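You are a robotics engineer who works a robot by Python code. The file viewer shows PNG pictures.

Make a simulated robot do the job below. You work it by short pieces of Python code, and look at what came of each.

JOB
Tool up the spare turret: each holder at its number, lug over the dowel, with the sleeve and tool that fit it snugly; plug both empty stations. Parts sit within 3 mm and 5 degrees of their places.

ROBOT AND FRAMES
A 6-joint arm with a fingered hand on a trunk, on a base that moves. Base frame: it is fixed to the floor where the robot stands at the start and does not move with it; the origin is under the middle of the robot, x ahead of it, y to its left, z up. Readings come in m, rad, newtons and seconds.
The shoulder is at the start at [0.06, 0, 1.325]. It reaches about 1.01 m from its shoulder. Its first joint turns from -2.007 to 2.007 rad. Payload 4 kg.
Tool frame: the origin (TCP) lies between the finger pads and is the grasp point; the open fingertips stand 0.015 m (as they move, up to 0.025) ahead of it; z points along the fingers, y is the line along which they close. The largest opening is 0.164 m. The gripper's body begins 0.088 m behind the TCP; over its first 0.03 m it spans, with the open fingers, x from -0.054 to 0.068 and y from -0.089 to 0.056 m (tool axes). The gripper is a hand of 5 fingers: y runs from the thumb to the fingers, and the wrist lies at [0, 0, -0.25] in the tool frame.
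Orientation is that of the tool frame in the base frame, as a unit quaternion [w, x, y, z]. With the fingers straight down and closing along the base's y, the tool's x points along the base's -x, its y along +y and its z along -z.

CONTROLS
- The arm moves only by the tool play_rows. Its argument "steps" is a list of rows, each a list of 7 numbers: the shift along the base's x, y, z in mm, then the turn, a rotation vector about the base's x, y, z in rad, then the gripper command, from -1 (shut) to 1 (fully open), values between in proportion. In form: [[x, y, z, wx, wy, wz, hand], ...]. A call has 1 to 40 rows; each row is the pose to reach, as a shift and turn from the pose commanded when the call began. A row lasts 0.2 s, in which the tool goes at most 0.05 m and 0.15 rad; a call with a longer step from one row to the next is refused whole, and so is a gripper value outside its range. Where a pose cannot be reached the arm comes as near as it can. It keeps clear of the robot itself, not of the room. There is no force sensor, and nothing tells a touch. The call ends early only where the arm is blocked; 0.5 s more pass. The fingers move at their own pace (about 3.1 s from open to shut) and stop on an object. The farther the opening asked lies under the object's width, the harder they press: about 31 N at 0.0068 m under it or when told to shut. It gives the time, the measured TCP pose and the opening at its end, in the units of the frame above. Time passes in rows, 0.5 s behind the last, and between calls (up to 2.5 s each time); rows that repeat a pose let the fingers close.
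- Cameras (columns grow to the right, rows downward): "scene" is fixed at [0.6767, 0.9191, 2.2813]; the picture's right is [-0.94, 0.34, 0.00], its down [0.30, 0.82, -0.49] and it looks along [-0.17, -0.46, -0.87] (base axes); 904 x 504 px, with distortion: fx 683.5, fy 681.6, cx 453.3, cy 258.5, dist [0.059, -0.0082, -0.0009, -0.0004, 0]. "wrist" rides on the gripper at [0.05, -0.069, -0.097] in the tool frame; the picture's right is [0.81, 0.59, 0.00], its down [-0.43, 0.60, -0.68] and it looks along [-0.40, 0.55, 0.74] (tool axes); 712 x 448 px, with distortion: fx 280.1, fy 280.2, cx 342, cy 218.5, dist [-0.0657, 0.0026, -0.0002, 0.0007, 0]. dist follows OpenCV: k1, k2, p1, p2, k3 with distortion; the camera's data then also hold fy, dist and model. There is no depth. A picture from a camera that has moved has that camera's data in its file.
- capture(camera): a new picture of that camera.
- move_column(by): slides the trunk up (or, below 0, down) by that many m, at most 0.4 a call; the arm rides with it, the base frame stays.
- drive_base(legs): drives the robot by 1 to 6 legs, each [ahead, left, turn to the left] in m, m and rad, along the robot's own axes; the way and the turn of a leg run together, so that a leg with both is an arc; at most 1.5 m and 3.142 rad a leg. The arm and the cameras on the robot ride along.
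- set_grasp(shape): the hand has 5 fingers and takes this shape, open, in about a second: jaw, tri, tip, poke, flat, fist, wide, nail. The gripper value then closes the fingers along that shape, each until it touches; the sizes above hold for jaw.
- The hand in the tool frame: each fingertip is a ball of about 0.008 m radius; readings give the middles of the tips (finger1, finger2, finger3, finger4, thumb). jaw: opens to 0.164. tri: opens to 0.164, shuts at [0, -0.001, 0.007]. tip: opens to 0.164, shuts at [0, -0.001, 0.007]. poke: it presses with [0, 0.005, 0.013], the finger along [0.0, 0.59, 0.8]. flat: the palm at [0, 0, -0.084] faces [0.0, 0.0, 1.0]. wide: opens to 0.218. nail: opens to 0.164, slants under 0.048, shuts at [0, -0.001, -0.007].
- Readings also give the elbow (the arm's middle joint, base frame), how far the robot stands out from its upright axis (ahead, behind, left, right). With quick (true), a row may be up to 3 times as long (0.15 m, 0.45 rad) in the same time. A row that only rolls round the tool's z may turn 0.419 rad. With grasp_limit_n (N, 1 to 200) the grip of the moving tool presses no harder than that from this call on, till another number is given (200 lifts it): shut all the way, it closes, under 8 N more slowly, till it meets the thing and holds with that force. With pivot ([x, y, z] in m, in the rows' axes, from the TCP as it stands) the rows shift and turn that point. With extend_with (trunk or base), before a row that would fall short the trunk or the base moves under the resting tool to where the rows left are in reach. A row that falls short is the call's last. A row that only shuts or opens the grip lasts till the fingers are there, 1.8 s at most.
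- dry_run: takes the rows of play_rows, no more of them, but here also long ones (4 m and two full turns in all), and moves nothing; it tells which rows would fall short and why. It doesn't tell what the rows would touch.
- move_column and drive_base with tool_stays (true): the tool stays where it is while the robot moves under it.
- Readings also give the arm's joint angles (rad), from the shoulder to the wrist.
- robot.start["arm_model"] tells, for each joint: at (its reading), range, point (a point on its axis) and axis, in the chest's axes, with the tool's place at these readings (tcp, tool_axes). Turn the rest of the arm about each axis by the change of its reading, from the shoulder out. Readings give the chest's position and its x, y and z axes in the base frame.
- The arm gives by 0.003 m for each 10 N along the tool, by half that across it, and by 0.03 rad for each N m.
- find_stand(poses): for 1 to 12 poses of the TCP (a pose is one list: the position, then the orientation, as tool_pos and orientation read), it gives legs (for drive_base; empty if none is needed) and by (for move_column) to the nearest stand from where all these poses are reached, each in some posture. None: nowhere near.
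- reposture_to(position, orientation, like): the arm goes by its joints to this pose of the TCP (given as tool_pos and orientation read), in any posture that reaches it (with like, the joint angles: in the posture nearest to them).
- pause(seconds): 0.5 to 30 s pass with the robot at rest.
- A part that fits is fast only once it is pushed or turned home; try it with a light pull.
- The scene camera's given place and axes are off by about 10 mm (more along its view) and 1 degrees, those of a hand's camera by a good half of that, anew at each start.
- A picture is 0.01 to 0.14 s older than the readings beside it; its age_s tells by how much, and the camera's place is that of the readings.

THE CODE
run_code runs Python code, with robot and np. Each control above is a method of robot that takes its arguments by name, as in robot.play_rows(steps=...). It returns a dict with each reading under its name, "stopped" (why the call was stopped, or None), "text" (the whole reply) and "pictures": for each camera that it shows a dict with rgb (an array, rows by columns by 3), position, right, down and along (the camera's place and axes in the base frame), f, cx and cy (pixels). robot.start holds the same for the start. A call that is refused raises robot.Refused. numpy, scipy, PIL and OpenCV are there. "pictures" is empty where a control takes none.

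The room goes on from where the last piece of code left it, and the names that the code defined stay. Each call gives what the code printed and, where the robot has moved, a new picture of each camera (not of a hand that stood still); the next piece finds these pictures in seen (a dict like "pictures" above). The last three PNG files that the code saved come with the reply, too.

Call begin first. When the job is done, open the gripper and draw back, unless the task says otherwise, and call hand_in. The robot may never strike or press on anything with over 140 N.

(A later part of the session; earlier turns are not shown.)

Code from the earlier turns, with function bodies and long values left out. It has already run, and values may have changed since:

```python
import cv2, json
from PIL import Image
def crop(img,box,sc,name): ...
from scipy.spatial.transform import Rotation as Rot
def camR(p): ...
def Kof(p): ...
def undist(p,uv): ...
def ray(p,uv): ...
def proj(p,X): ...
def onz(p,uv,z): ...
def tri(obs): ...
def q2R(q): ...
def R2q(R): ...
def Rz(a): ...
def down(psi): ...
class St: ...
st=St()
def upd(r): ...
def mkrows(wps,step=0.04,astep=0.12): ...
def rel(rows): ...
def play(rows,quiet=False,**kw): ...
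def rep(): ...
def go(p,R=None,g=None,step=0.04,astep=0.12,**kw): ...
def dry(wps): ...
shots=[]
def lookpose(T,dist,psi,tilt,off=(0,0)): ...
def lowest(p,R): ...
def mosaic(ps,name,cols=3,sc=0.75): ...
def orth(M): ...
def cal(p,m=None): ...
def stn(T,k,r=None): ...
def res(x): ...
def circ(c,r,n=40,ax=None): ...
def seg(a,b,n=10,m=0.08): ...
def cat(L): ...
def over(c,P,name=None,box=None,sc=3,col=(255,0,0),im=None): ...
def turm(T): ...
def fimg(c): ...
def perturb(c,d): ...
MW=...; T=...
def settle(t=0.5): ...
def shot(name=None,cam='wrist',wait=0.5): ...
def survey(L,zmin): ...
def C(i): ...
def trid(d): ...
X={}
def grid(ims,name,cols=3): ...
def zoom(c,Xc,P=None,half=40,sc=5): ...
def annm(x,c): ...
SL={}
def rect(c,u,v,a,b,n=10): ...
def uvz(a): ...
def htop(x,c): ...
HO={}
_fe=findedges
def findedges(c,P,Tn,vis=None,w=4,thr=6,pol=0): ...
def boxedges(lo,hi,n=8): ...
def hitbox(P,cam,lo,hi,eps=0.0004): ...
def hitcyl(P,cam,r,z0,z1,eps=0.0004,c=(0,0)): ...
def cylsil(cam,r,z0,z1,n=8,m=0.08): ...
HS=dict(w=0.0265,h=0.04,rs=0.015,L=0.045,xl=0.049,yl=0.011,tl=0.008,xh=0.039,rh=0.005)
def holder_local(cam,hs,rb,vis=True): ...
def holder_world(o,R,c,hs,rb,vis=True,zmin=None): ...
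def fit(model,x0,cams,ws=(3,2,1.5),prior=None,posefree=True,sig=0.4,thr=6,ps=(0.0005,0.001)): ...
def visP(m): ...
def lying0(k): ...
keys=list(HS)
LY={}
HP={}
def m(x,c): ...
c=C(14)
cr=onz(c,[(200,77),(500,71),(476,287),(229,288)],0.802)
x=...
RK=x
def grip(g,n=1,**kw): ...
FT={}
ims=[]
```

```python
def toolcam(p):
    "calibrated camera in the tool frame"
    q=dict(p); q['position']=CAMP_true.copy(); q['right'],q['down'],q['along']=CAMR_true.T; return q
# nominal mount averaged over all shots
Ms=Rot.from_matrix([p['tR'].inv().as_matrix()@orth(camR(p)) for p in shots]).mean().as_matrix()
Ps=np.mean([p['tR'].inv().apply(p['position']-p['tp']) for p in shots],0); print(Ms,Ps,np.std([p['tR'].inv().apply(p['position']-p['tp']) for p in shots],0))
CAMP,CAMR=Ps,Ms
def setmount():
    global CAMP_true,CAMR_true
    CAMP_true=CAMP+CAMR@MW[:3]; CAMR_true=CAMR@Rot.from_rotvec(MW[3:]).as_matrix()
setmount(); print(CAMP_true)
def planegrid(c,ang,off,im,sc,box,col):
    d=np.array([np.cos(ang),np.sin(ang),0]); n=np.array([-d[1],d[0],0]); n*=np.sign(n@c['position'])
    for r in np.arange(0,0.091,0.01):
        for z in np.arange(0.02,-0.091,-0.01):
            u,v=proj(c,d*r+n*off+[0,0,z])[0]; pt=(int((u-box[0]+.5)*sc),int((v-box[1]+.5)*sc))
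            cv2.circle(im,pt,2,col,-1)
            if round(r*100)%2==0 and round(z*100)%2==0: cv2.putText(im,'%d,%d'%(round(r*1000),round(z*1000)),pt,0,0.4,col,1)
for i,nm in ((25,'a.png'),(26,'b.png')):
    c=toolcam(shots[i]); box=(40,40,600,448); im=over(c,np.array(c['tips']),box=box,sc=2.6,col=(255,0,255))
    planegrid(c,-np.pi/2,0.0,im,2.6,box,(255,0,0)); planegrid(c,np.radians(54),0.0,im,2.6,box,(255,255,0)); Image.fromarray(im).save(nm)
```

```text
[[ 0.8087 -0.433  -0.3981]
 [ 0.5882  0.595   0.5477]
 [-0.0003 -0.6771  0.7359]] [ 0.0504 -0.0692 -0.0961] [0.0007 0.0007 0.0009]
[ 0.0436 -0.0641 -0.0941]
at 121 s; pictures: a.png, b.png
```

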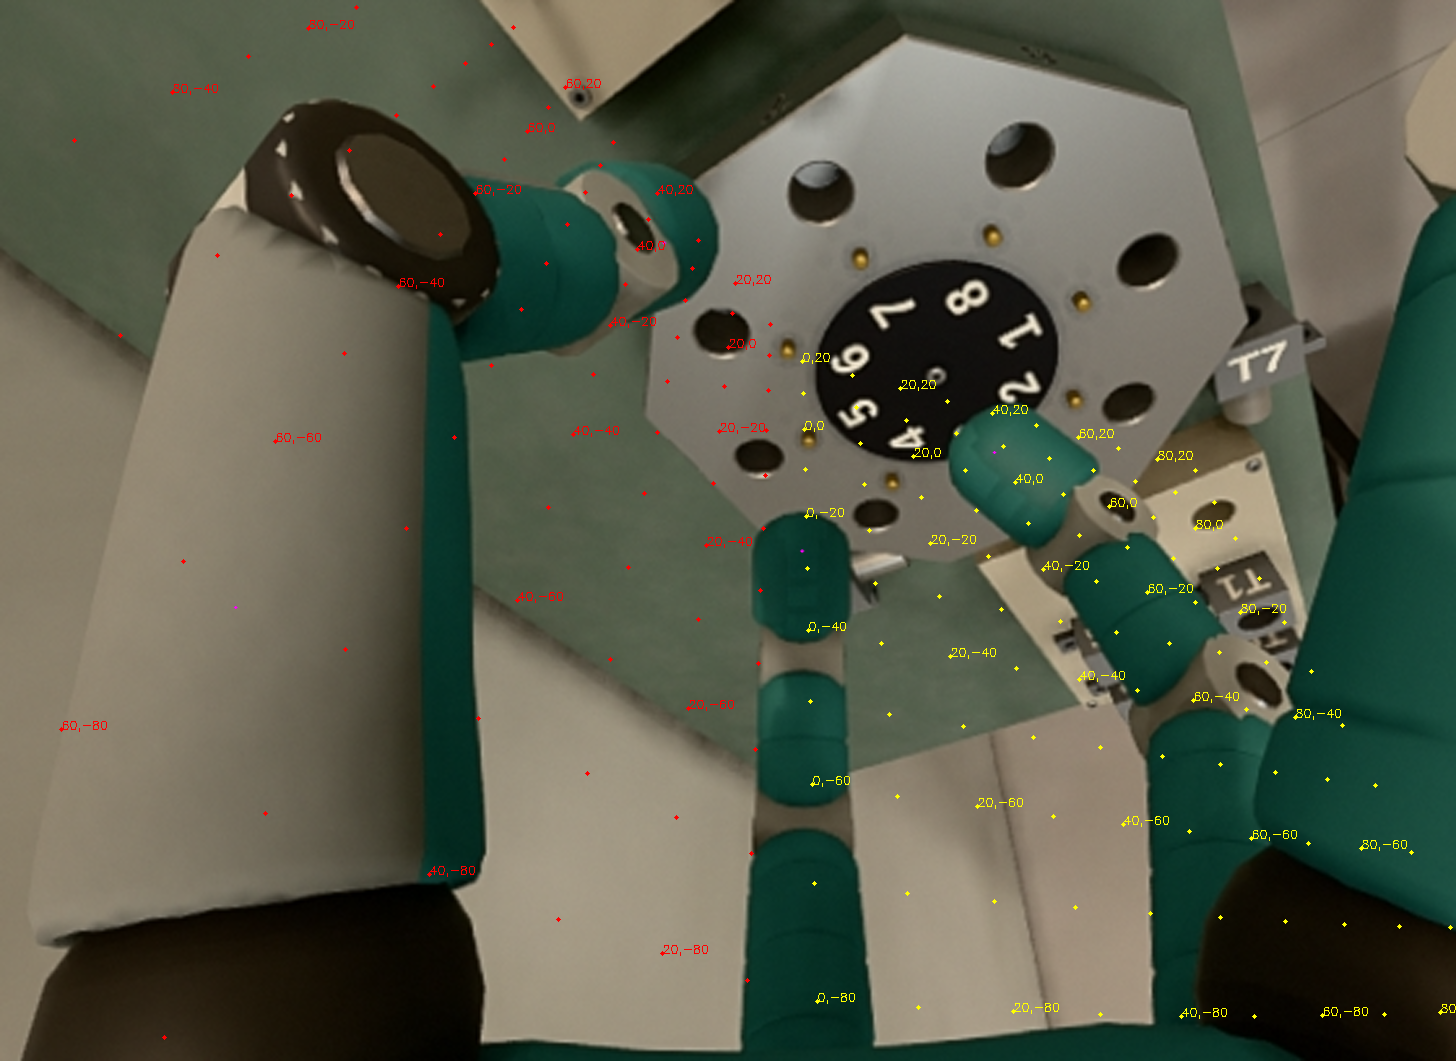

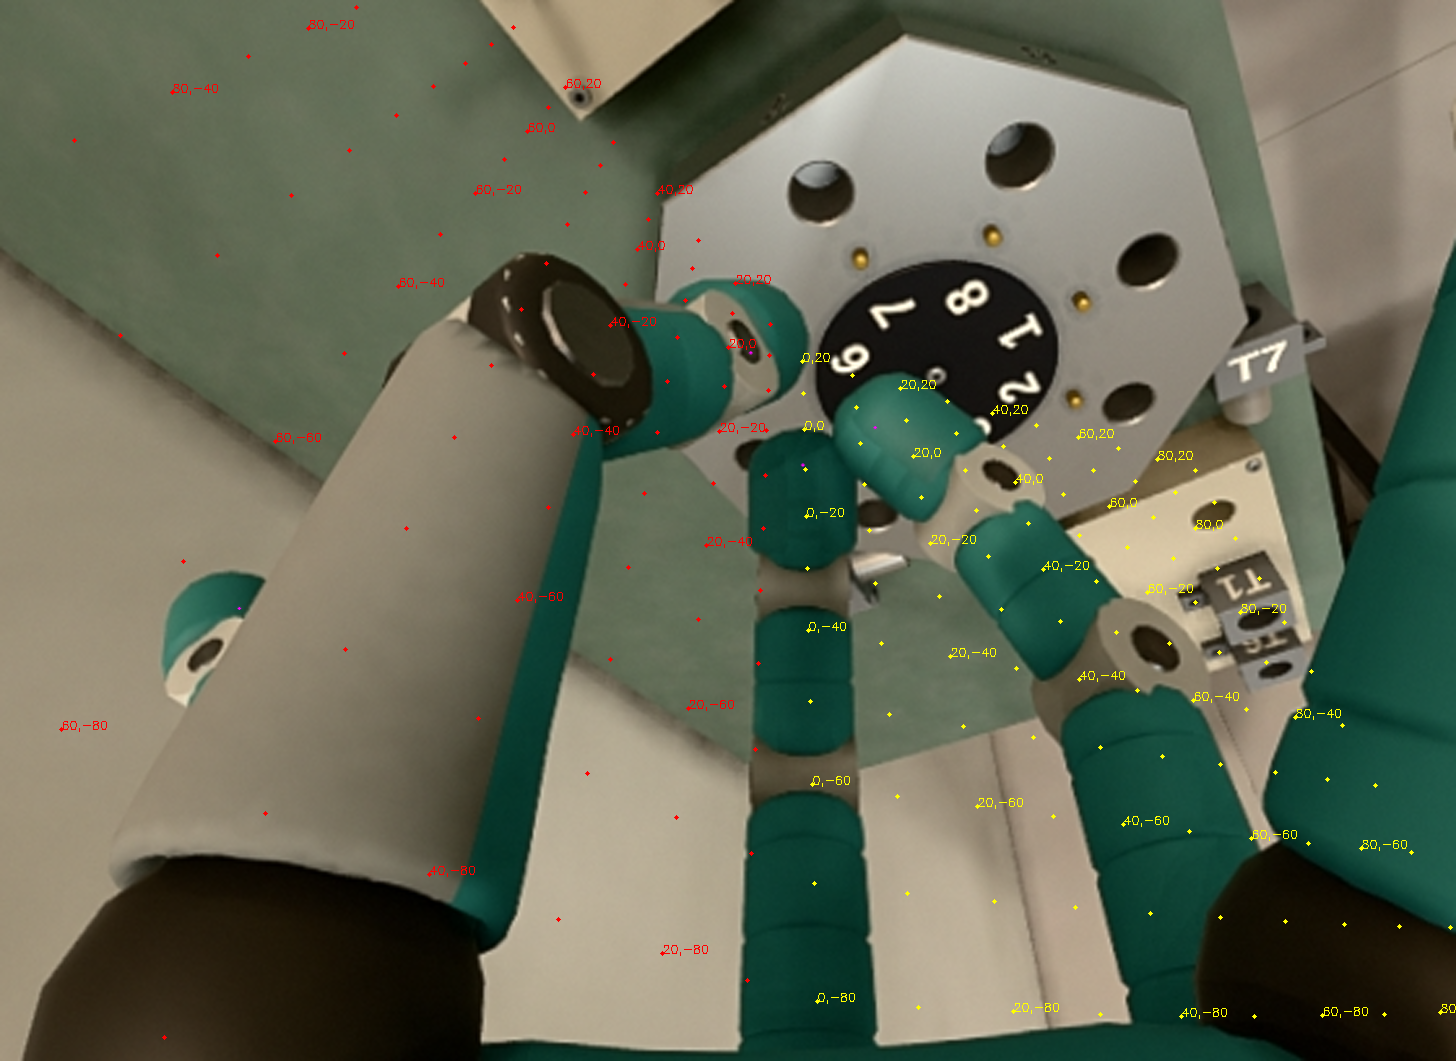

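```python
c=C(19); cr=onz(c,[(187,40),(443,27),(419,241),(240,247)],0.793); print(cr)
def trm(x,c):
    u,v=uvz(x[3]); return cat([rect(x[:3],u,v,x[4],x[5],30)]+[circ([x[6+3*i],x[7+3*i],x[2]],x[8+3*i],20) for i in range(3)])
x=fit(trm,np.r_[cr.mean(0),-0.04,0.125,0.128,X['hE'][:2],0.0165,X['hF'][:2],0.0125,X['hT'][:2],0.007],[C(i) for i in range(19,25)],ws=(6,5,3,2,1.5)); TK=x; print('toolrack',x,fit.med)
def rkm(x,c):
    u,v=uvz(x[3]); return cat([rect(x[:3],u,v,x[4],x[5],30),circ([x[6],x[7],x[2]],x[10],24),circ([x[8],x[9],x[2]],x[10],24)])
# turret with chamfered holes: x = cx,cy,z,theta,R,rh,rdisc,apothem,zdisc,chamfer
def turm2(x,c,vis=True):
    L=[circ([x[0],x[1],x[2]+x[8]],x[6],60)]; V=[]
    P,_=L[0]; V.append(((c['position']-P)[:,:2]*(P-x[:3])[:,:2]).sum(1)<0)
    for k in range(1,9):
        s_=stn(x,k); L.append(circ(s_-[0,0,x[9]],x[5],24)); P=L[-1][0]; d=c['position']-P; o=(P-s_)[:,:2]/x[5]; V.append((d[:,:2]*o).sum(1)<0.6*d[:,2])
    for k in range(8):
        r=x[7]/np.cos(np.pi/8); L.append(seg(stn(x,k+0.5,r),stn(x,k+1.5,r),14)); V.append(np.ones(14,bool))
    return (*cat(L),np.concatenate(V))
T2p=fit(turm2,np.r_[T[:5],0.0155,0.07,0.163,0.002,0.0015],[C(i) for i in (0,1,2,3,4,5,6,7,8,9,10,11,17,18)],ws=(3,2,1.5,1.5),ps=(0.0015,0.003)); print(T2p,fit.med)
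grid([zoom(c,stn(T2p,k,0.11),visP(turm2(T2p,c)),60,5) for c,k in [(fit.cams[3],1),(fit.cams[6],3),(fit.cams[10],4),(fit.cams[13],2)]],'a.png',2)
```

```text
[[ 0.3978 -0.1203  0.793 ]
 [ 0.6571 -0.1336  0.793 ]
 [ 0.6452 -0.3934  0.793 ]
 [ 0.384  -0.3829  0.793 ]]
toolrack [ 0.5227 -0.2585  0.7929 -0.0418  0.1314  0.1315  0.4231 -0.3501  0.017   0.4312 -0.1591  0.0134  0.5557 -0.2282  0.0086] 0.09191208793440128
[0.5815 0.084  0.8256 3.1003 0.125  0.0157 0.0699 0.1635 0.0034 0.001 ] 0.24357832891167358
at 121 s; pictures: a.png
```

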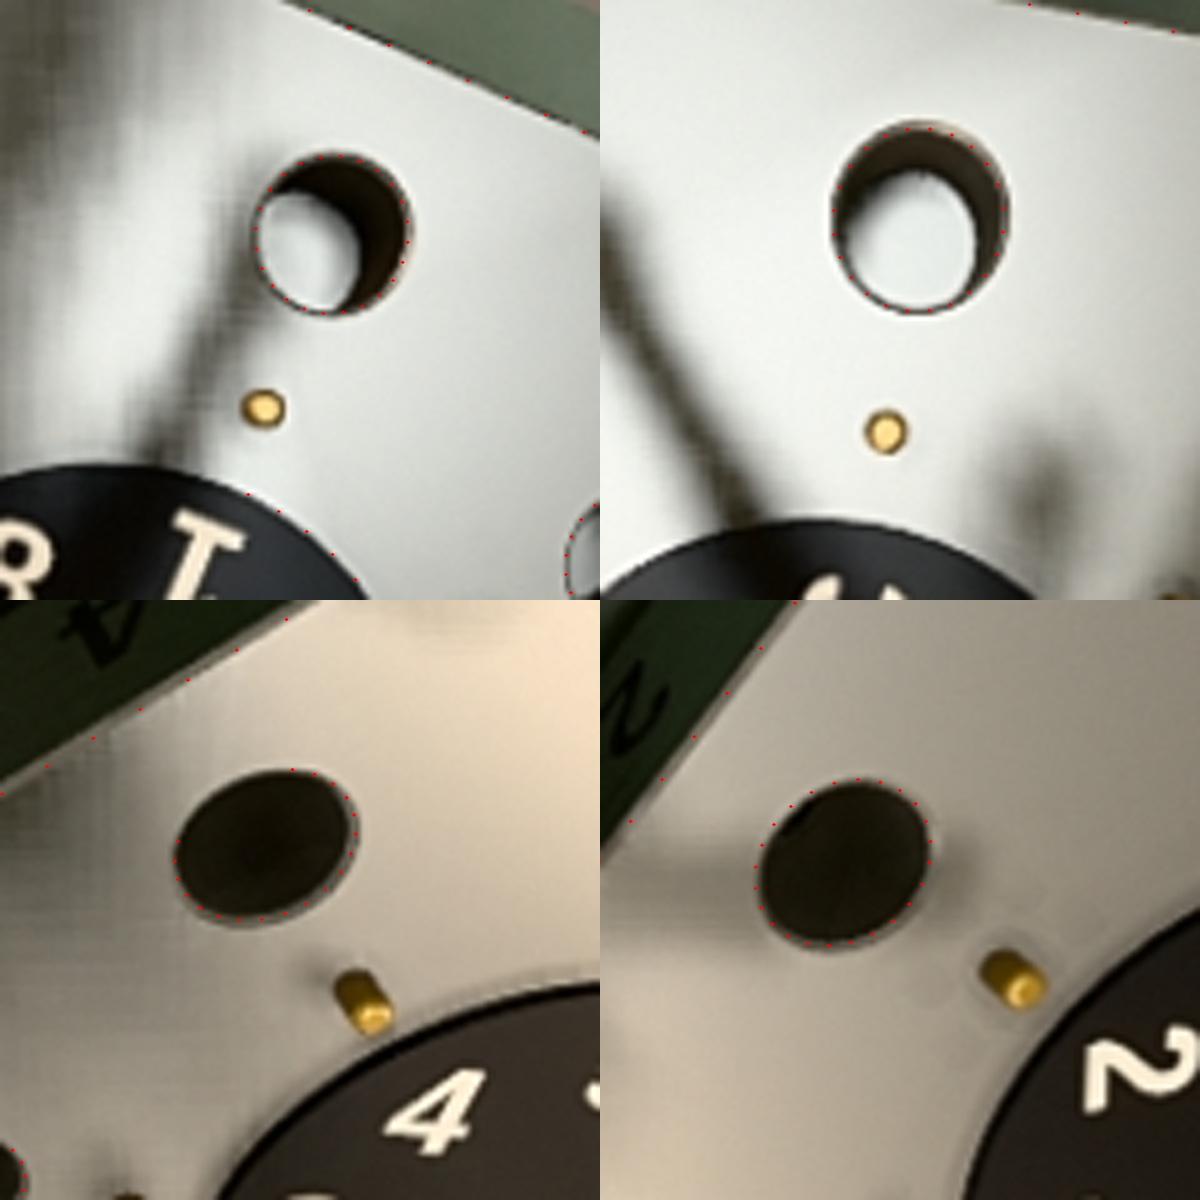

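```python
def turm2(x,c,vis=True):
    # x = cx,cy,ztop,theta,R,rh,rdisc,apothem,hdisc ; chamfer fixed
    ch=0.0015; cp=c['position']
    L=[circ([x[0],x[1],x[2]+x[8]],x[6],60)]; P,_=L[0]; V=[((cp-P)[:,:2]*(P-x[:3])[:,:2]).sum(1)<0]
    for k in range(1,9):
        s_=stn(x,k); P,Tn=circ(s_-[0,0,ch],x[5],24); d=cp-P; o=(P-s_)[:,:2]/x[5]; sl=(d[:,:2]*o).sum(1)/d[:,2]
        L.append((P,Tn)); V.append(sl<0.3)
    for k in range(8):
        r=x[7]/np.cos(np.pi/8); P,Tn=seg(stn(x,k+0.5,r)-[0,0,ch],stn(x,k+1.5,r)-[0,0,ch],14); L.append((P,Tn))
        n=(stn(x,k+1,1.)-x[:3])[:2]; d=cp-P; sl=d[:,:2]@n/d[:,2]; V.append(sl>-0.9)
    return (*cat(L),np.concatenate(V))
def remount(P,Tn,c,m):
    R=camR(c); Rm=Rot.from_rotvec(m[3:]).as_matrix(); A=R@Rm@R.T
    return (P-c['position']-R@m[:3])@A+c['position'],Tn@A
tids=[0,1,2,3,4,5,6,7,8,9,10,11,17,18]; rids=[10,11,12,13,14,15,16,17]; kids=[19,20,21,22,23,24,3,4,9]
def allm(x,c,vis=True):
    i=c['id']; L=[];V=[]
    if i in tids: a=turm2(x[6:15],c); L.append(a); V.append(a[2])
    if i in rids: a=rkm(x[15:26],c); L.append(a); V.append(np.ones(len(a[0]),bool))
    if i in kids and i>18: a=trm(x[26:],c); L.append(a); V.append(np.ones(len(a[0]),bool))
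    P,Tn=cat(L); return (*remount(P,Tn,c,x[:6]),np.concatenate(V))
ids=list(range(25))
x=fit(allm,np.r_[np.zeros(6),T2p[:9],RK,TK],[C(i) for i in ids],ws=(2,1.5,1.5),ps=(0.0012,0.003))
print(x[:6]*1000,fit.sd[:6]*1000,fit.med); MW=MW+x[:6]; TU=x[6:15]; RK=x[15:26]; TK=x[26:]; setmount(); print(MW,TU,RK,TK,sep='\n')
true=[cal(c,x[:6]) for c in fit.cams]
def toolof(c):
    R=camR(c)@CAMR_true.T; return c['position']-R@CAMP_true,Rot.from_matrix(R)
E1=[];E2=[];E3=[]
for c,i in zip(true,ids):
    p,R=toolof(c); q=shots[i]; p1,R1=toolof(C(i))
    for E,a,b in((E1,p1,R1),(E2,q['tp'],q['tR']),(E3,q['cp'],q['cR'])): E.append(np.r_[a-p,(b*R.inv()).as_rotvec()]*1000)
for n,E in(('picture',E1),('reading',E2),('command',E3)): print(n,np.mean(E,0).round(2),np.std(E,0).round(2),'| settled',np.mean(E[10:],0).round(2),np.std(E[10:],0).round(2))
```

```text
[ 0.4764  0.0056  0.2917  1.4065 -0.6564  0.5295] [0.1926 0.4402 0.8409 0.3923 0.5772 0.8685] 0.17929333417238452
[-0.002   0.0046  0.0072  0.0067 -0.0055  0.0002]
[0.5814 0.0841 0.8258 3.0993 0.1249 0.0158 0.0698 0.1637 0.0029]
[ 0.5466  0.4358  0.7995 -0.042   0.1098  0.1398  0.4779  0.3468  0.5875  0.3421  0.016 ]
[ 0.5226 -0.2585  0.7923 -0.0427  0.1315  0.1316  0.4229 -0.3501  0.017   0.4312 -0.159   0.0135  0.5557 -0.2282  0.0086]
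picture [ 0.03  0.01 -0.    0.1  -0.13  0.03] [0.48 0.56 0.48 1.23 1.29 1.01] | settled [-0.    0.03  0.12  0.02 -0.01 -0.42] [0.48 0.41 0.49 1.04 1.16 0.81]
reading [-0.17 -0.34  0.23 -0.09 -0.2  -0.19] [0.68 0.65 0.6  2.11 1.59 1.3 ] | settled [-0.36 -0.42  0.09  0.14  0.13 -0.78] [0.77 0.63 0.51 1.9  1.4  1.02]
command [-0.32 -1.01 -0.22  1.97 -0.72 -0.57] [0.31 0.57 0.57 2.7  3.03 2.21] | settled [-0.24 -0.91 -0.12  1.45 -0.36  0.01] [0.3  0.59 0.63 3.02 2.85 2.  ]
at 121 s; pictures: none, as the robot has not moved
```

```python
ANG=np.radians([-18,54,126,198,270])
def fingerline(r,idle=False):
    if idle: return np.array([[.118,-.010],[.104,-.0265],[.084,-.05],[.048,-.092]])
    rr=[.008,.014,.0365,.06,.09]
    return np.array([[r,.007],[np.interp(r,rr,[.022,.028,.049,.069,.091]),np.interp(r,rr,[-.009,-.010,-.010,-.012,-.014])],[np.interp(r,rr,[.041,.045,.062,.074,.083]),np.interp(r,rr,[-.036,-.037,-.038,-.042,-.048])],[.048,-.092]])
def handpts(r,shape='jaw',cam=True):
    P=[];Rr=[];lab=[]
    rs=np.broadcast_to(r,5)
    for i,a in enumerate(ANG):
        L=fingerline(rs[i],shape!='jaw' and i in(0,3)); 
        for j,(r0,r1,n) in enumerate([(.008,.009,4),(.009,.010,5),(.010,.011,7)]):
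            for t in np.arange(n)/n:
                q=L[j]*(1-t)+L[j+1]*t; P.append([q[0]*np.cos(a),q[0]*np.sin(a),q[1]]); Rr.append(r0+(r1-r0)*t); lab.append('f%d%s'%(i+1,'t' if j==0 and t==0 else ''))
    if cam:
        for a in np.arange(10)*np.pi/5: P.append([.035*np.cos(a),.035*np.sin(a),-.108]);Rr.append(.024);lab.append('palm')
        P.append([0,0,-.108]);Rr.append(.024);lab.append('palm')
        for z in(-.15,-.2,-.25,-.3): P.append([0,0,z]);Rr.append(.05);lab.append('wrist')
        P.append([.055,-.076,-.108]);Rr.append(.025);lab.append('cam')
    return np.array(P),np.array(Rr),lab
def sbox(P,o,R,lo,hi):
    Q=R.inv().apply(P-o); lo=np.array(lo);hi=np.array(hi); d=np.abs(Q-(lo+hi)/2)-(hi-lo)/2
    return np.linalg.norm(np.maximum(d,0),axis=1)+np.minimum(d.max(1),0)
def scyl(P,o,R,r,z0,z1):
    Q=R.inv().apply(P-o); d=np.c_[np.hypot(Q[:,0],Q[:,1])-r,np.abs(Q[:,2]-(z0+z1)/2)-(z1-z0)/2]
    return np.linalg.norm(np.maximum(d,0),axis=1)+np.minimum(d.max(1),0)
I3=Rot.identity(); ZT=0.7505
def sturret(P):
    d=np.max([(P[:,:2]-TU[:2])@(stn(TU,k,1.)-TU[:3])[:2] for k in range(1,9)],0)-TU[7]; d=np.c_[d,P[:,2]-TU[2]]
    return np.linalg.norm(np.maximum(d,0),axis=1)+np.minimum(d.max(1),0)
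world={}  # name -> (kind,o,R,params)
for k in HP: world[k]=('holder',HP[k][:3].copy(),Rz(HP[k][3]),None)
for k in LY: world[k]=('holder',*LY[k],None)
for k,x in SL.items(): world[k]=('cyl',x[:3].copy(),I3,[(x[3]+.0004,-.047,0)])
for k in('P1','P2'): world[k]=('cyl',np.r_[X[k][:2],0.7925],I3,[(.02,0,.004),(.01,0,.026)])
for k,r in [('reamer',.008),('csink',.013),('tap',.005),('cdrill',.004),('drill',.006),('mill',.01)]: world[k]=('cyl',X[k]+[0,0,.003],I3,[(r,-.12,0)])
def sdfs(P,skip=()):
    out={'table':sbox(P,np.zeros(3),I3,[0.36,-0.5,ZT-.03],[1.0,0.62,ZT]),'turret':sturret(P),
     'rack':sbox(P,RK[:3],Rz(RK[3]),[-RK[4],-RK[5],-.05],[RK[4],RK[5],0]),'toolrack':sbox(P,TK[:3],Rz(TK[3]),[-TK[4],-TK[5],-.042],[TK[4],TK[5],0]),
     'dowel':np.min([scyl(P,stn(TU,k,.087),I3,.004,0,.012) for k in range(1,9)],0),'disc':scyl(P,TU[:3],I3,.07,0,.003)}
    for k,(kind,o,R,pa) in world.items():
        if k in skip: continue
        if kind=='holder': out[k]=np.min([sbox(P,o,R,[-.027,-.027,0],[.027,.027,.041]),sbox(P,o,R,[0,-.0106,0],[.048,.0106,.0083]),scyl(P,o,R,.015,-.045,0)],0)
        else: out[k]=np.min([scyl(P,o,R,*a) for a in pa],0)
    return {k:v for k,v in out.items() if k not in skip}
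def clear(p,R,r,shape='jaw',skip=(),n=4):
    P,Rr,lab=handpts(r,shape); d=sdfs(R.apply(P)+p,skip)
    o=sorted([(round(float((v-Rr).min()*1000),1),k,lab[(v-Rr).argmin()]) for k,v in d.items()]); return o[:n]
def gr(r): return (r-0.008)*2/0.164*2-1   # tip radius -> gripper value
BIAS=np.array([0.0003,0.001,0.0002])  # true = command + BIAS
o,R=world['T1'][1:3]; psi=HP['T1'][3]-np.pi/2; Rg=down(psi); pg=o+[0,0,.041-.014+.007]+Rg.apply([0,.004,0])
print(pg,clear(pg,Rg,.044))
upd(robot.set_grasp(shape='jaw')); st.g=1
play(mkrows([([0.5,0.2,1.0],down(-0.8),gr(.044)),(pg+[0,0,.10],Rg,gr(.044))]))
go(pg+[0,0,.045]-BIAS,Rg,step=0.02); p=shot()
c=cal(p); over(c,visP(holder_world(o,R,c,HS,.0165)),'a.png',sc=2)
```

```text
[0.4857 0.4384 0.8352] [(3.6, 'T6', 'f1'), (4.6, 'T1', 'f3t'), (20.7, 'rack', 'f1t'), (24.9, 'T5', 'f2')]
t 125.2 pos [0.4834 0.4398 0.9359] err mm [-2.3  1.4  0.7] rot [-0.0042  0.0015 -0.0026] gap 0.0706 q [-0.803, 1.023, 0.0, 1.431, -0.003, 0.689, 0.855]
t 126.9 pos [0.4841 0.4389 0.8807] err mm [-1.3  1.5  0.7] rot [-0.0042  0.0015  0.0002] gap 0.0706 q [-0.801, 1.143, 0.0, 1.365, -0.003, 0.635, 0.85]
at 127 s; pictures: scene, wrist, a.png
```

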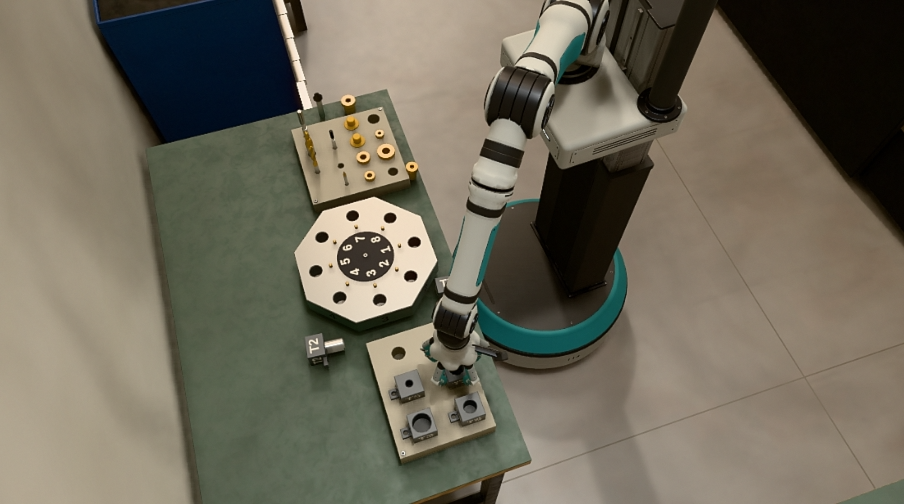

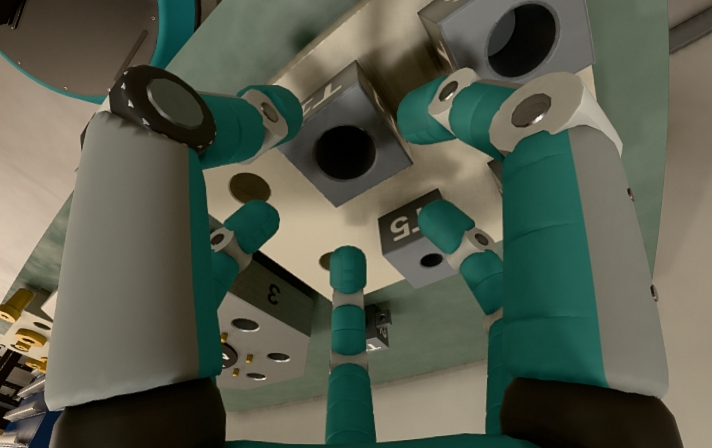

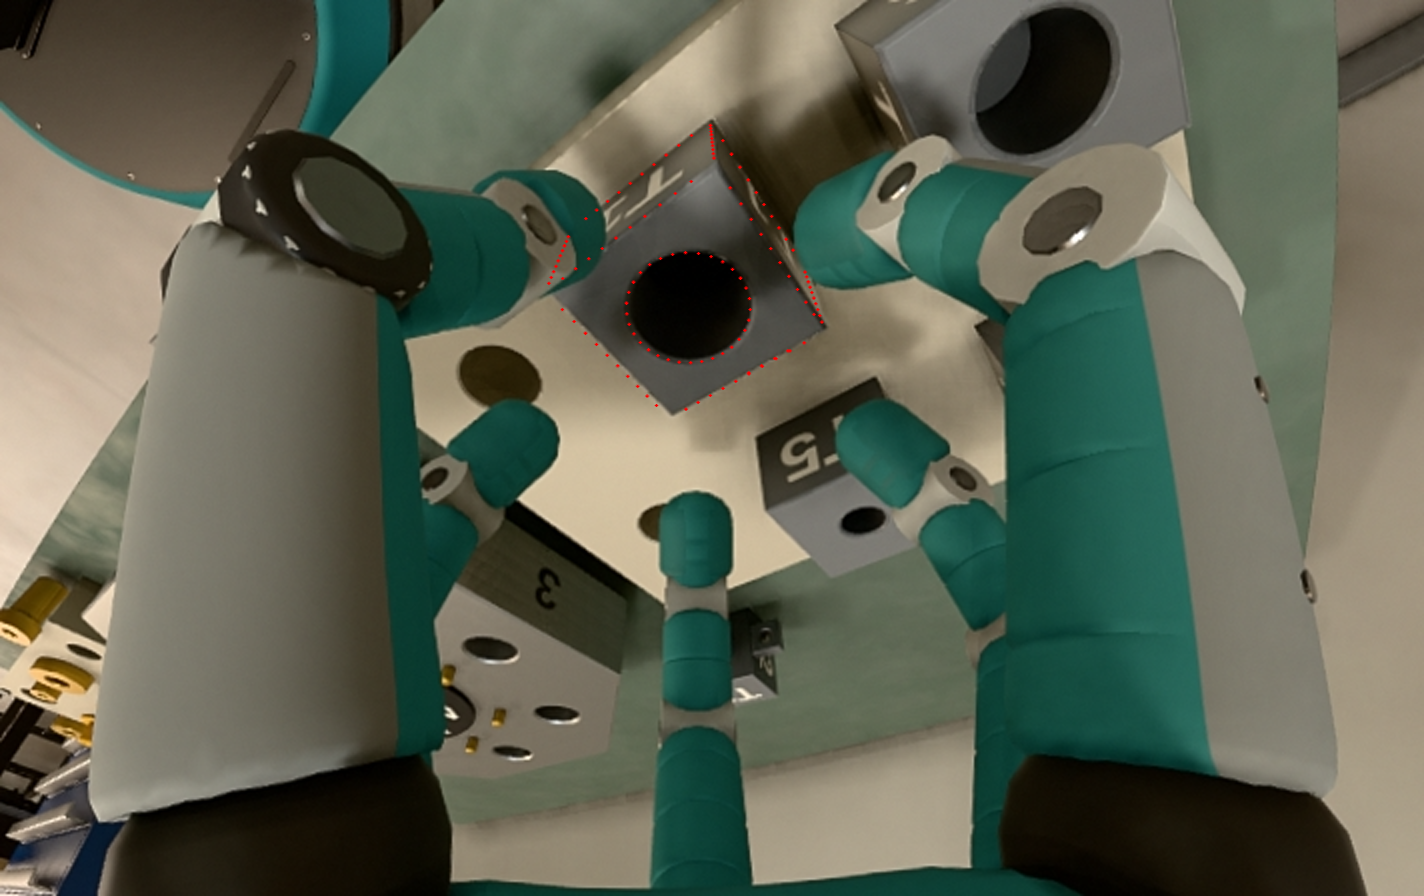

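```python
def handmask(c,shape=None,front=None,grow=0.002):
    "mask of the fingers in the wrist picture"
    tips=np.array(c['tips']); rs=np.hypot(tips[:,0],tips[:,1]); shape=shape or ('tri' if rs[0]>0.094 and rs[1]<0.095 else 'jaw')
    P,Rr,lab=handpts(np.clip(rs,.008,.09),shape,cam=False); tc=toolcam(c); M=np.zeros(c['rgb'].shape[:2],np.uint8)
    dirs=Rot.random(60,random_state=1).apply([0,0,1.])
    for i in range(len(P)-1):
        if lab[i][:2]!=lab[i+1][:2]: continue
        if front is not None and lab[i][:2] not in front: continue
        Q=np.vstack([P[i]+dirs*(Rr[i]+grow),P[i+1]+dirs*(Rr[i+1]+grow)]); z=(Q-tc['position'])@tc['along']
        Q=Q[z>0.35*np.linalg.norm(Q-tc['position'],axis=1)]
        if len(Q)>3: cv2.fillConvexPoly(M,cv2.convexHull(np.round(proj(tc,Q)).astype(np.int32)),1)
    return M.astype(bool)
def tealmask(c):
    a=c['rgb'].astype(float); m=(a[...,0]<0.55*a[...,1])&(a[...,2]>0.62*a[...,1])&(a[...,1]>22)
    return cv2.dilate(cv2.morphologyEx(m.astype(np.uint8),cv2.MORPH_OPEN,np.ones((3,3))),np.ones((7,7))).astype(bool)
def inhand_holder(p,o,R,rb,ws=(5,3,2,1.5),prior=(.003,.003,.003,.03,.03,.03),name=None,front=('f1','f5'),hs=None):
    "o,R: guess of the holder in the tool frame"
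    c=toolcam(p); c['mask']=handmask(p,front=front)|tealmask(p); hs=hs or HS2
    def m(x,c,vis=True): return holder_world(x[:3],Rot.from_rotvec(x[3:6])*R,c,hs,rb,vis)
    x=fit(m,np.r_[o,0,0,0],[c],ws=ws,prior=prior,posefree=False,thr=3.5)
    o2,R2=x[:3],Rot.from_rotvec(x[3:6])*R
    if name:
        P,Tn,V=m(x,c); idx,e,n=findedges(c,P,Tn,V,w=1.5,thr=3.5); uv=proj(c,P[V]); box=(*(uv.min(0)-25),*(uv.max(0)+25)); im=over(c,P[V],box=box,sc=4); over(c,e,name,box=box,sc=4,col=(0,255,0),im=im)
    return o2,R2
HS2=dict(HS); HS2.update(xh=0.038)
def totool(p,R,o,Ro): return R.inv().apply(o-p),R.inv()*Ro
def show(o,R,Rn): print('  in hand mm',(o*1000).round(2),'tilt mrad',((R*Rn.inv()).as_rotvec()*1000).round(1),'tip',((o+R.apply([0,0,-.0445]))*1000).round(2),'med',round(fit.med,2),'n',fit.n,'sd',(fit.sd*1000).round(2))
go(pg-BIAS,Rg,step=0.01); p=shot()
oh,Rn=totool(pg,Rg,o,R); print(oh)
oh1,Rh1=inhand_holder(p,oh,Rn,.0165,name='a.png'); show(oh1,Rh1,Rn)
r=grip(-1,2,grasp_limit_n=200); rep(); print(r['fingertips']); p=shot()
oh2,Rh2=inhand_holder(p,oh1,Rh1,.0165,name='b.png'); show(oh2,Rh2,Rn)
```

```text
t 128.8 pos [0.4829 0.4378 0.8351] err mm [-2.5  0.4  0.1] rot [-0.0042  0.0015  0.0002] gap 0.0706 q [-0.801, 1.251, 0.0, 1.29, -0.003, 0.604, 0.85]
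[ 0.    -0.004  0.034]
  in hand mm [-0.2  -2.3  35.81] tilt mrad [  5.5 -15.   -2.4] tip [-0.87 -2.54 80.3 ] med 0.43 n 99 sd [0.09 0.08 0.11 1.73 2.3  1.67]
t 131.4 pos [0.4831 0.4375 0.8346] err mm [-2.3  0.1 -0.4] rot [-0.0055  0.0058 -0.0026] gap 0.0534 q [-0.799, 1.251, 0.0, 1.29, 0.002, 0.604, 0.846]
[[0.0324, -0.0086, 0.0061], [0.0132, 0.0277, 0.0054], [-0.0139, 0.0279, 0.0051], [-0.0307, -0.0096, 0.0066], [-0.0001, -0.0353, 0.0057]]
  in hand mm [-0.53 -2.76 35.19] tilt mrad [ 1.9 -6.3 12. ] tip [-0.81 -2.85 79.69] med 0.45 n 72 sd [0.11 0.1  0.12 2.46 2.82 1.96]
at 132 s; pictures: scene, wrist, a.png, b.png
```

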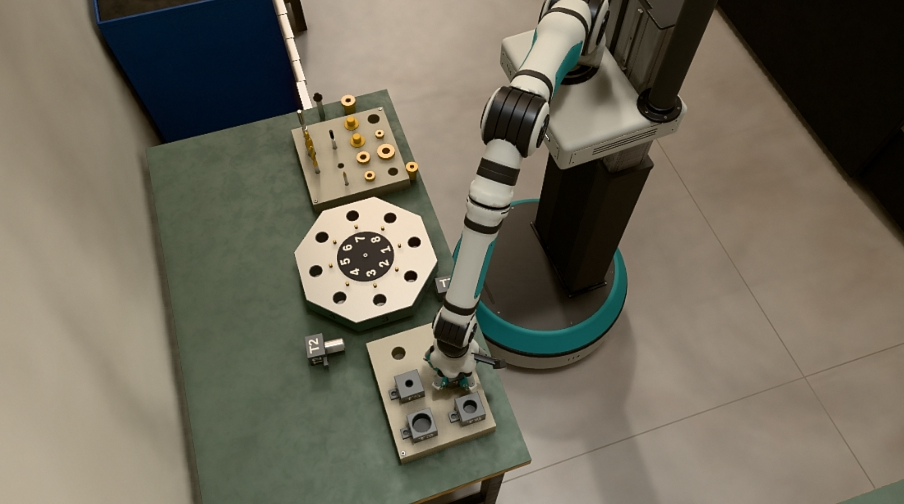

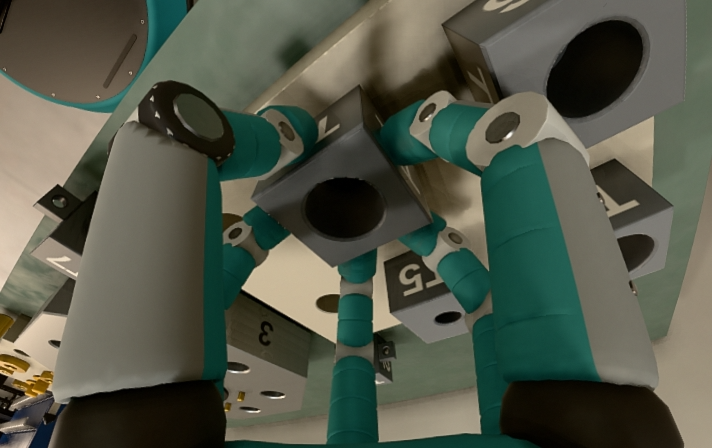

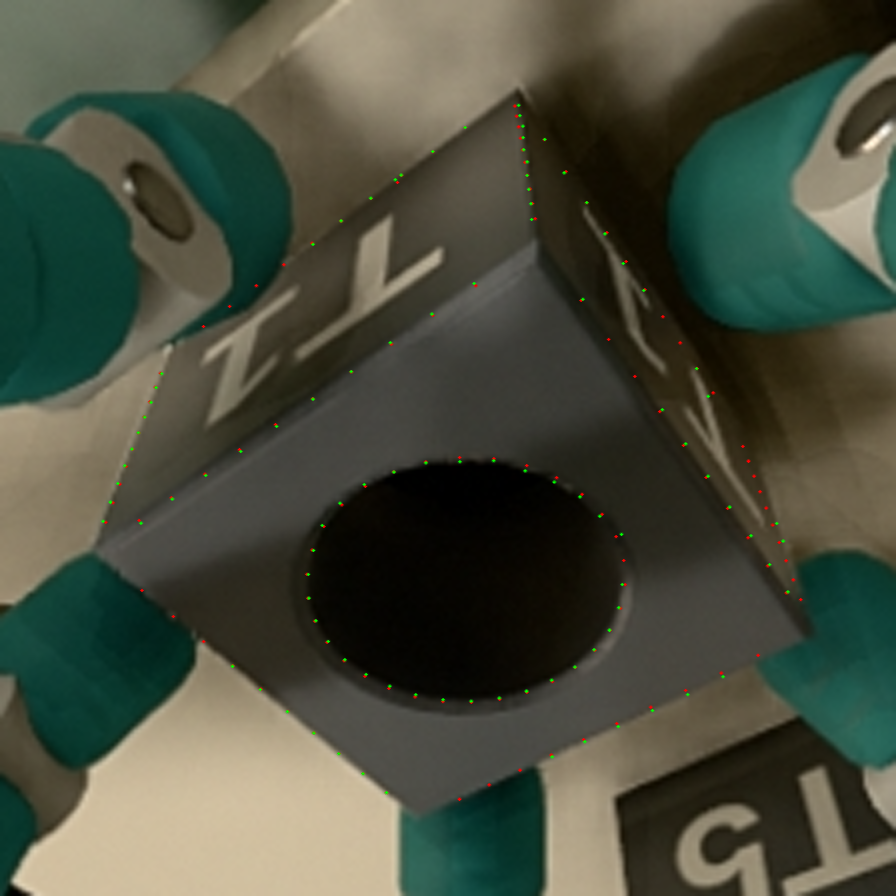

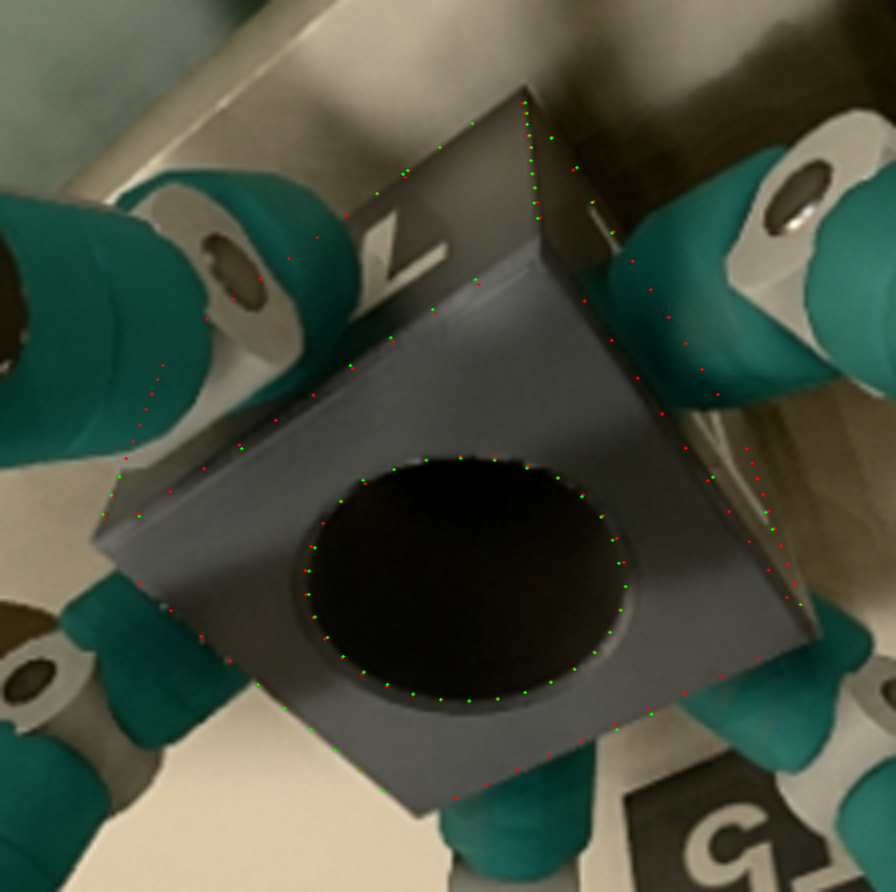

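```python
def holder_local(cam,hs,rb,vis=True):
    w,h,ch=hs['w'],hs['h'],hs.get('ch',0.0015); b=([-w,-w,0],[w,w,h-ch]); l=([w,-hs['yl'],0],[hs['xl'],hs['yl'],hs['tl']])
    L=[]; 
    for n in ([1,0],[0,1],[-1,0],[0,-1]):
        n=np.array(n+[0.]); t=np.cross([0,0,1.],n); d=cam-(n*w+[0,0,h])
        front=d@n+d[2]>0   # chamfer faces the camera
        c0=n*w+[0,0,h-ch] if (front or d[2]<0) else n*(w-ch)+[0,0,h]
        L.append(seg(c0-t*w,c0+t*w,24,0.07))
        L.append(seg(n*w-t*w,n*w+t*w,14,0.07))
        L.append(seg(n*w+t*w,n*w+t*w+[0,0,h-ch],14,0.08))
    Pb,Tb=circ([0,0,h-ch],rb,48); o=Pb*[1,1,0]/rb; d=cam-Pb; hid=(d*o).sum(1)>d[:,2]
    Pb=np.where(hid[:,None],Pb+o*ch+[0,0,ch],Pb)
    L+=[boxedges(*l,n=4),cylsil(cam,hs['rs'],-hs['L']+0.002,0,14),circ([0,0,-hs['L']+0.0015],hs['rs'],24),circ([hs['xh'],0,hs['tl']],hs['rh'],12),(Pb,Tb)]
    P,Tn=cat(L); V=None
    if vis:
        V=~(hitbox(P,cam,*b,eps=0.0001)|hitbox(P,cam,*l,eps=0.0001)|hitcyl(P,cam,hs['rs'],-hs['L'],0)); V[-48:]=cam[2]>h+0.01
    return P,Tn,V
HS2.update(w=0.027,h=0.042,ch=0.0015)
for i in (33,34):
    c=toolcam(shots[i]); c['mask']=handmask(shots[i],front=('f1','f5') if i==34 else None)|tealmask(shots[i])
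    oo=oh1+([0,0,0.045] if i==33 else 0)
    def m(x,c,vis=True): return holder_world(x[:3],Rot.from_rotvec(x[3:6])*Rn,c,{**HS2,'h':x[6],'ch':x[8]},x[7],vis)
    x=fit(m,np.r_[oo,0,0,0,.042,.0165,.0015],[c],posefree=False,prior=[.003]*3+[.03]*3+[.002,.001,.001],ws=(4,3,2,1.5),thr=3.5); print(x*1000,fit.med,fit.sd*1000)
for k in HO:
    def m(x,c,vis=True): return holder_world(x[:3],Rz(x[3]),c,{**HS2,'w':x[5],'h':x[6]},x[4],vis,zmin=0.79)
    x=fit(m,np.r_[HP[k][:5],0.027,0.042],[true[i] for i in (12,13,14,15)],thr=4,ws=(2,1.5,1.5),posefree=False); print(k,x*1000,fit.med); HP[k]=x
for i in (34,35):
    a,b=inhand_holder(shots[i],oh1,Rn,.0165,name='a.png'); show(a,b,Rn)
```

```text
[ 0.4795 -2.734  80.0362  5.0987  1.1452 -4.7942 41.3847 16.3026  1.6538] 0.1867464244761378 [0.1035 0.1387 0.4668 2.9242 2.6858 1.5544 0.9483 0.0402 0.8979]
[ 0.4901 -2.3026 34.9125  3.6036  0.2578 -9.817  41.9477 16.2757  1.5346] 0.2052880480467349 [0.0753 0.0909 0.3874 1.7259 1.7032 1.0457 0.9349 0.0356 0.8972]
T1 [481.7607 438.4073 800.274  -46.1019  16.4406  26.6282  42.9611] 0.31840257216525514
T6 [485.7632 530.0288 801.0848 -45.7535  14.3473  26.6982  42.0839] 0.2756323734064653
T5 [591.3852 433.8241 800.9371 -42.0581   8.5365  26.7494  42.0203] 0.3396150844257582
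T3 [595.169  525.4966 800.9207 -45.1843  20.3369  26.7812  42.1252] 0.2769872322894391
  in hand mm [ 0.43 -2.27 35.1 ] tilt mrad [ 5.2 -0.5 -9.9] tip [ 0.41 -2.5  79.6 ] med 0.28 n 170 sd [0.06 0.06 0.07 1.3  1.58 1.03]
  in hand mm [ 0.33 -2.71 34.13] tilt mrad [-4.9  3.6 -3.9] tip [ 0.49 -2.49 78.62] med 0.28 n 131 sd [0.07 0.09 0.08 1.66 1.81 1.12]
at 132 s; pictures: a.png
```

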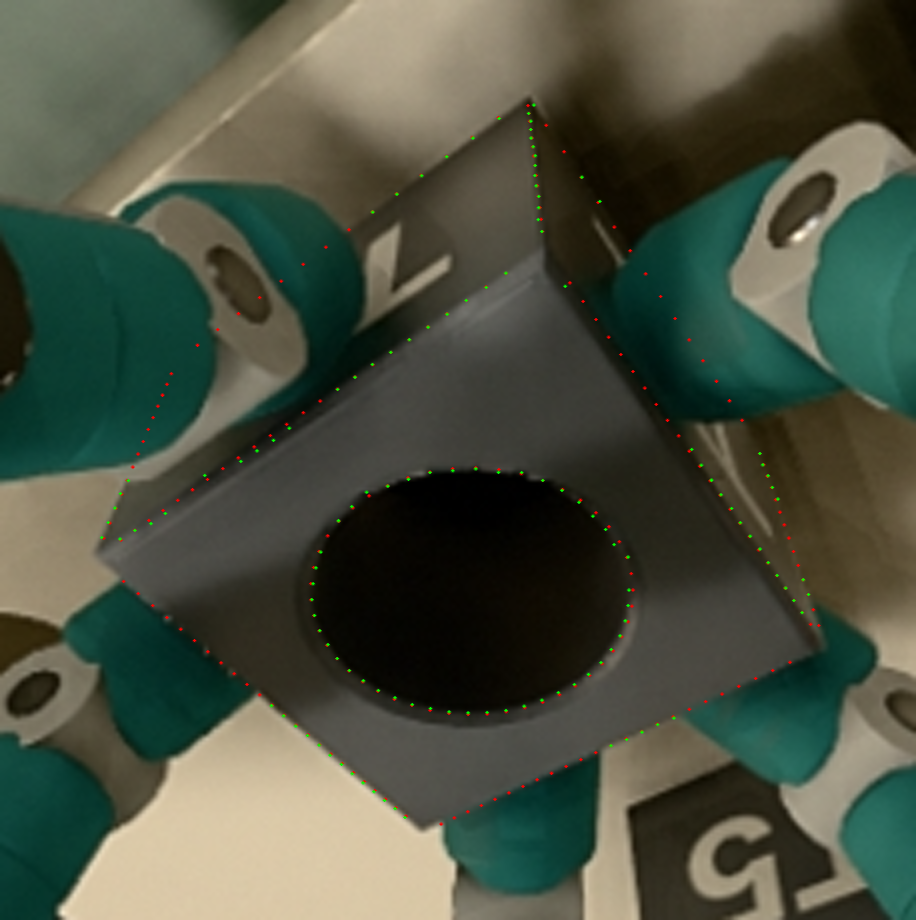

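```python
RB={'T1':.0163,'T6':.0143,'T5':.0083,'T3':.0203,'T7':.0123,'T2':.0103}
def objmask(c,kind,o,R,pa,M,grow=0.002):
    def hull(Q):
        Q=R.apply(Q)+o; d=Q-c['position']; ok=d@c['along']>0.4*np.linalg.norm(d,axis=1)
        if ok.sum()>2: cv2.fillConvexPoly(M,cv2.convexHull(np.round(proj(c,Q[ok])).astype(np.int32)),1)
    def bx(lo,hi): hull(boxedges(np.array(lo)-grow,np.array(hi)+grow,5)[0]); hull(np.array([[a,b,d] for a in(lo[0]-grow,hi[0]+grow) for b in(lo[1]-grow,hi[1]+grow) for d in(lo[2]-grow,hi[2]+grow)]))
    def cy(r,z0,z1): hull(np.vstack([circ([0,0,z],r+grow,16)[0] for z in(z0-grow,z1+grow)]))
    if kind=='holder':
        bx([-.027,-.027,0],[.027,.027,.042]); bx([0,-.011,0],[.048,.011,.009])
        if pa!='in': cy(.015,-.045,0)
    else:
        for a in pa: cy(*a)
def scenemask(p,held=None,skip=(),front=None):
    c=cal(p); M=(handmask(p,front=front)|tealmask(p)).astype(np.uint8)
    for k,v in world.items():
        if k not in skip and np.hypot(*(v[1]-TU[:3])[:2])<0.15: objmask(c,*v,M)
    if held is not None: objmask(toolcam(p),*held,M,0.003)
    return M.astype(bool)
def priorpose(p):
    a,Ra=toolof(cal(p)); b,Rb=p['tp']+[0.0002,0.0003,-0.0002],p['tR']
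    return a*0.62+b*0.38,Rot.from_rotvec((Rb*Ra.inv()).as_rotvec()*0.3)*Ra
def camof(p,tp,tR):
    c=dict(p); c['position']=tp+tR.apply(CAMP_true); c['right'],c['down'],c['along']=(tR.as_matrix()@CAMR_true).T; return c
def locate(p,held=None,model=None,name=None,skip=(),mask=None):
    tp,tR=priorpose(p); c=camof(p,tp,tR); c['mask']=scenemask(p,held,skip) if mask is None else mask
    m0=model or (lambda c:turm2(TU,c))
    def m(x,c,vis=True): return m0(c)
    fit(m,[0.],[c],ws=(3,2,1.5),ps=(0.0009,0.0022),sig=0.6); c2=fit.cams[0]; tp2,tR2=toolof(c2)
    if name:
        a=m0(c2); idx,e,n=findedges(c2,*a,w=1.5); im=over(c2,visP(a),sc=2); over(c2,e,name,sc=2,col=(0,255,0),im=im)
    print('  located: vs prior',((tp2-tp)*1000).round(2),'vs cmd',((tp2-p['cp'])*1000).round(2),'rot vs cmd',((tR2*p['cR'].inv()).as_rotvec()*1000).round(1),'n',fit.n,'med',round(fit.med,2))
    return tp2,tR2
pc=st.p.copy()
play(mkrows([(pc+[0,0,.012],None,None,0.004),(pc+[0,0,.06],None,None,0.008),(pc+[0,0,.11],None,None,0.02)])); p=shot()
oh,Rh=inhand_holder(p,a,b,RB['T1']); show(oh,Rh,Rn); print(st.last['fingertips'])
del world['T1']
def station(k): return stn(TU,k),Rz(TU[3]-(k-1)*np.pi/4+np.pi)
def toolfor(o,R,oh,Rh):
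    Rt=R*Rh.inv(); return o-Rt.apply(oh),Rt
so,sR=station(1); pt,Rt=toolfor(so+[0,0,.0445+.012],sR,oh,Rh)
play(mkrows([(pt+[0,0,.03],Rt,None,0.03),(pt,Rt,None,0.01)])); p=shot()
oh,Rh=inhand_holder(p,oh,Rh,RB['T1'],name='a.png'); show(oh,Rh,Rn)
tp,tR=locate(p,('holder',oh,Rh,None),name='b.png')
```

```text
t 135.7 pos [0.4865 0.4379 0.9468] err mm [1.1 0.5 1.8] rot [-0.0057  0.0001  0.0002] gap 0.0546 q [-0.799, 0.998, 0.0, 1.443, -0.003, 0.702, 0.85]
  in hand mm [ 0.31 -3.77 34.02] tilt mrad [-4.2 -0.1 10.8] tip [ 0.3  -3.58 78.52] med 0.23 n 136 sd [0.06 0.09 0.08 1.71 1.6  1.1 ]
[[0.0322, -0.0109, 0.0064], [0.0139, 0.0275, 0.0051], [-0.0158, 0.0268, 0.0051], [-0.0307, -0.0096, 0.0066], [-0.0005, -0.0362, 0.0059]]
t 139.9 pos [0.4611 0.0899 0.9187] err mm [0.5 1.  2.4] rot [-0.0073 -0.0055  0.0032] gap 0.0547 q [-0.222, 0.766, 0.0, 2.131, -0.028, 0.244, 0.278]
  in hand mm [ 0.56 -4.48 34.25] tilt mrad [-2.3  3.5  4.2] tip [ 0.72 -4.38 78.75] med 0.18 n 139 sd [0.06 0.09 0.08 1.68 1.56 1.  ]
  located: vs prior [ 0.03 -0.9  -0.64] vs cmd [0.07 0.53 1.1 ] rot vs cmd [-11.3  -3.5   1.3] n 74 med 0.29
at 140 s; pictures: scene, wrist, a.png, b.png
```

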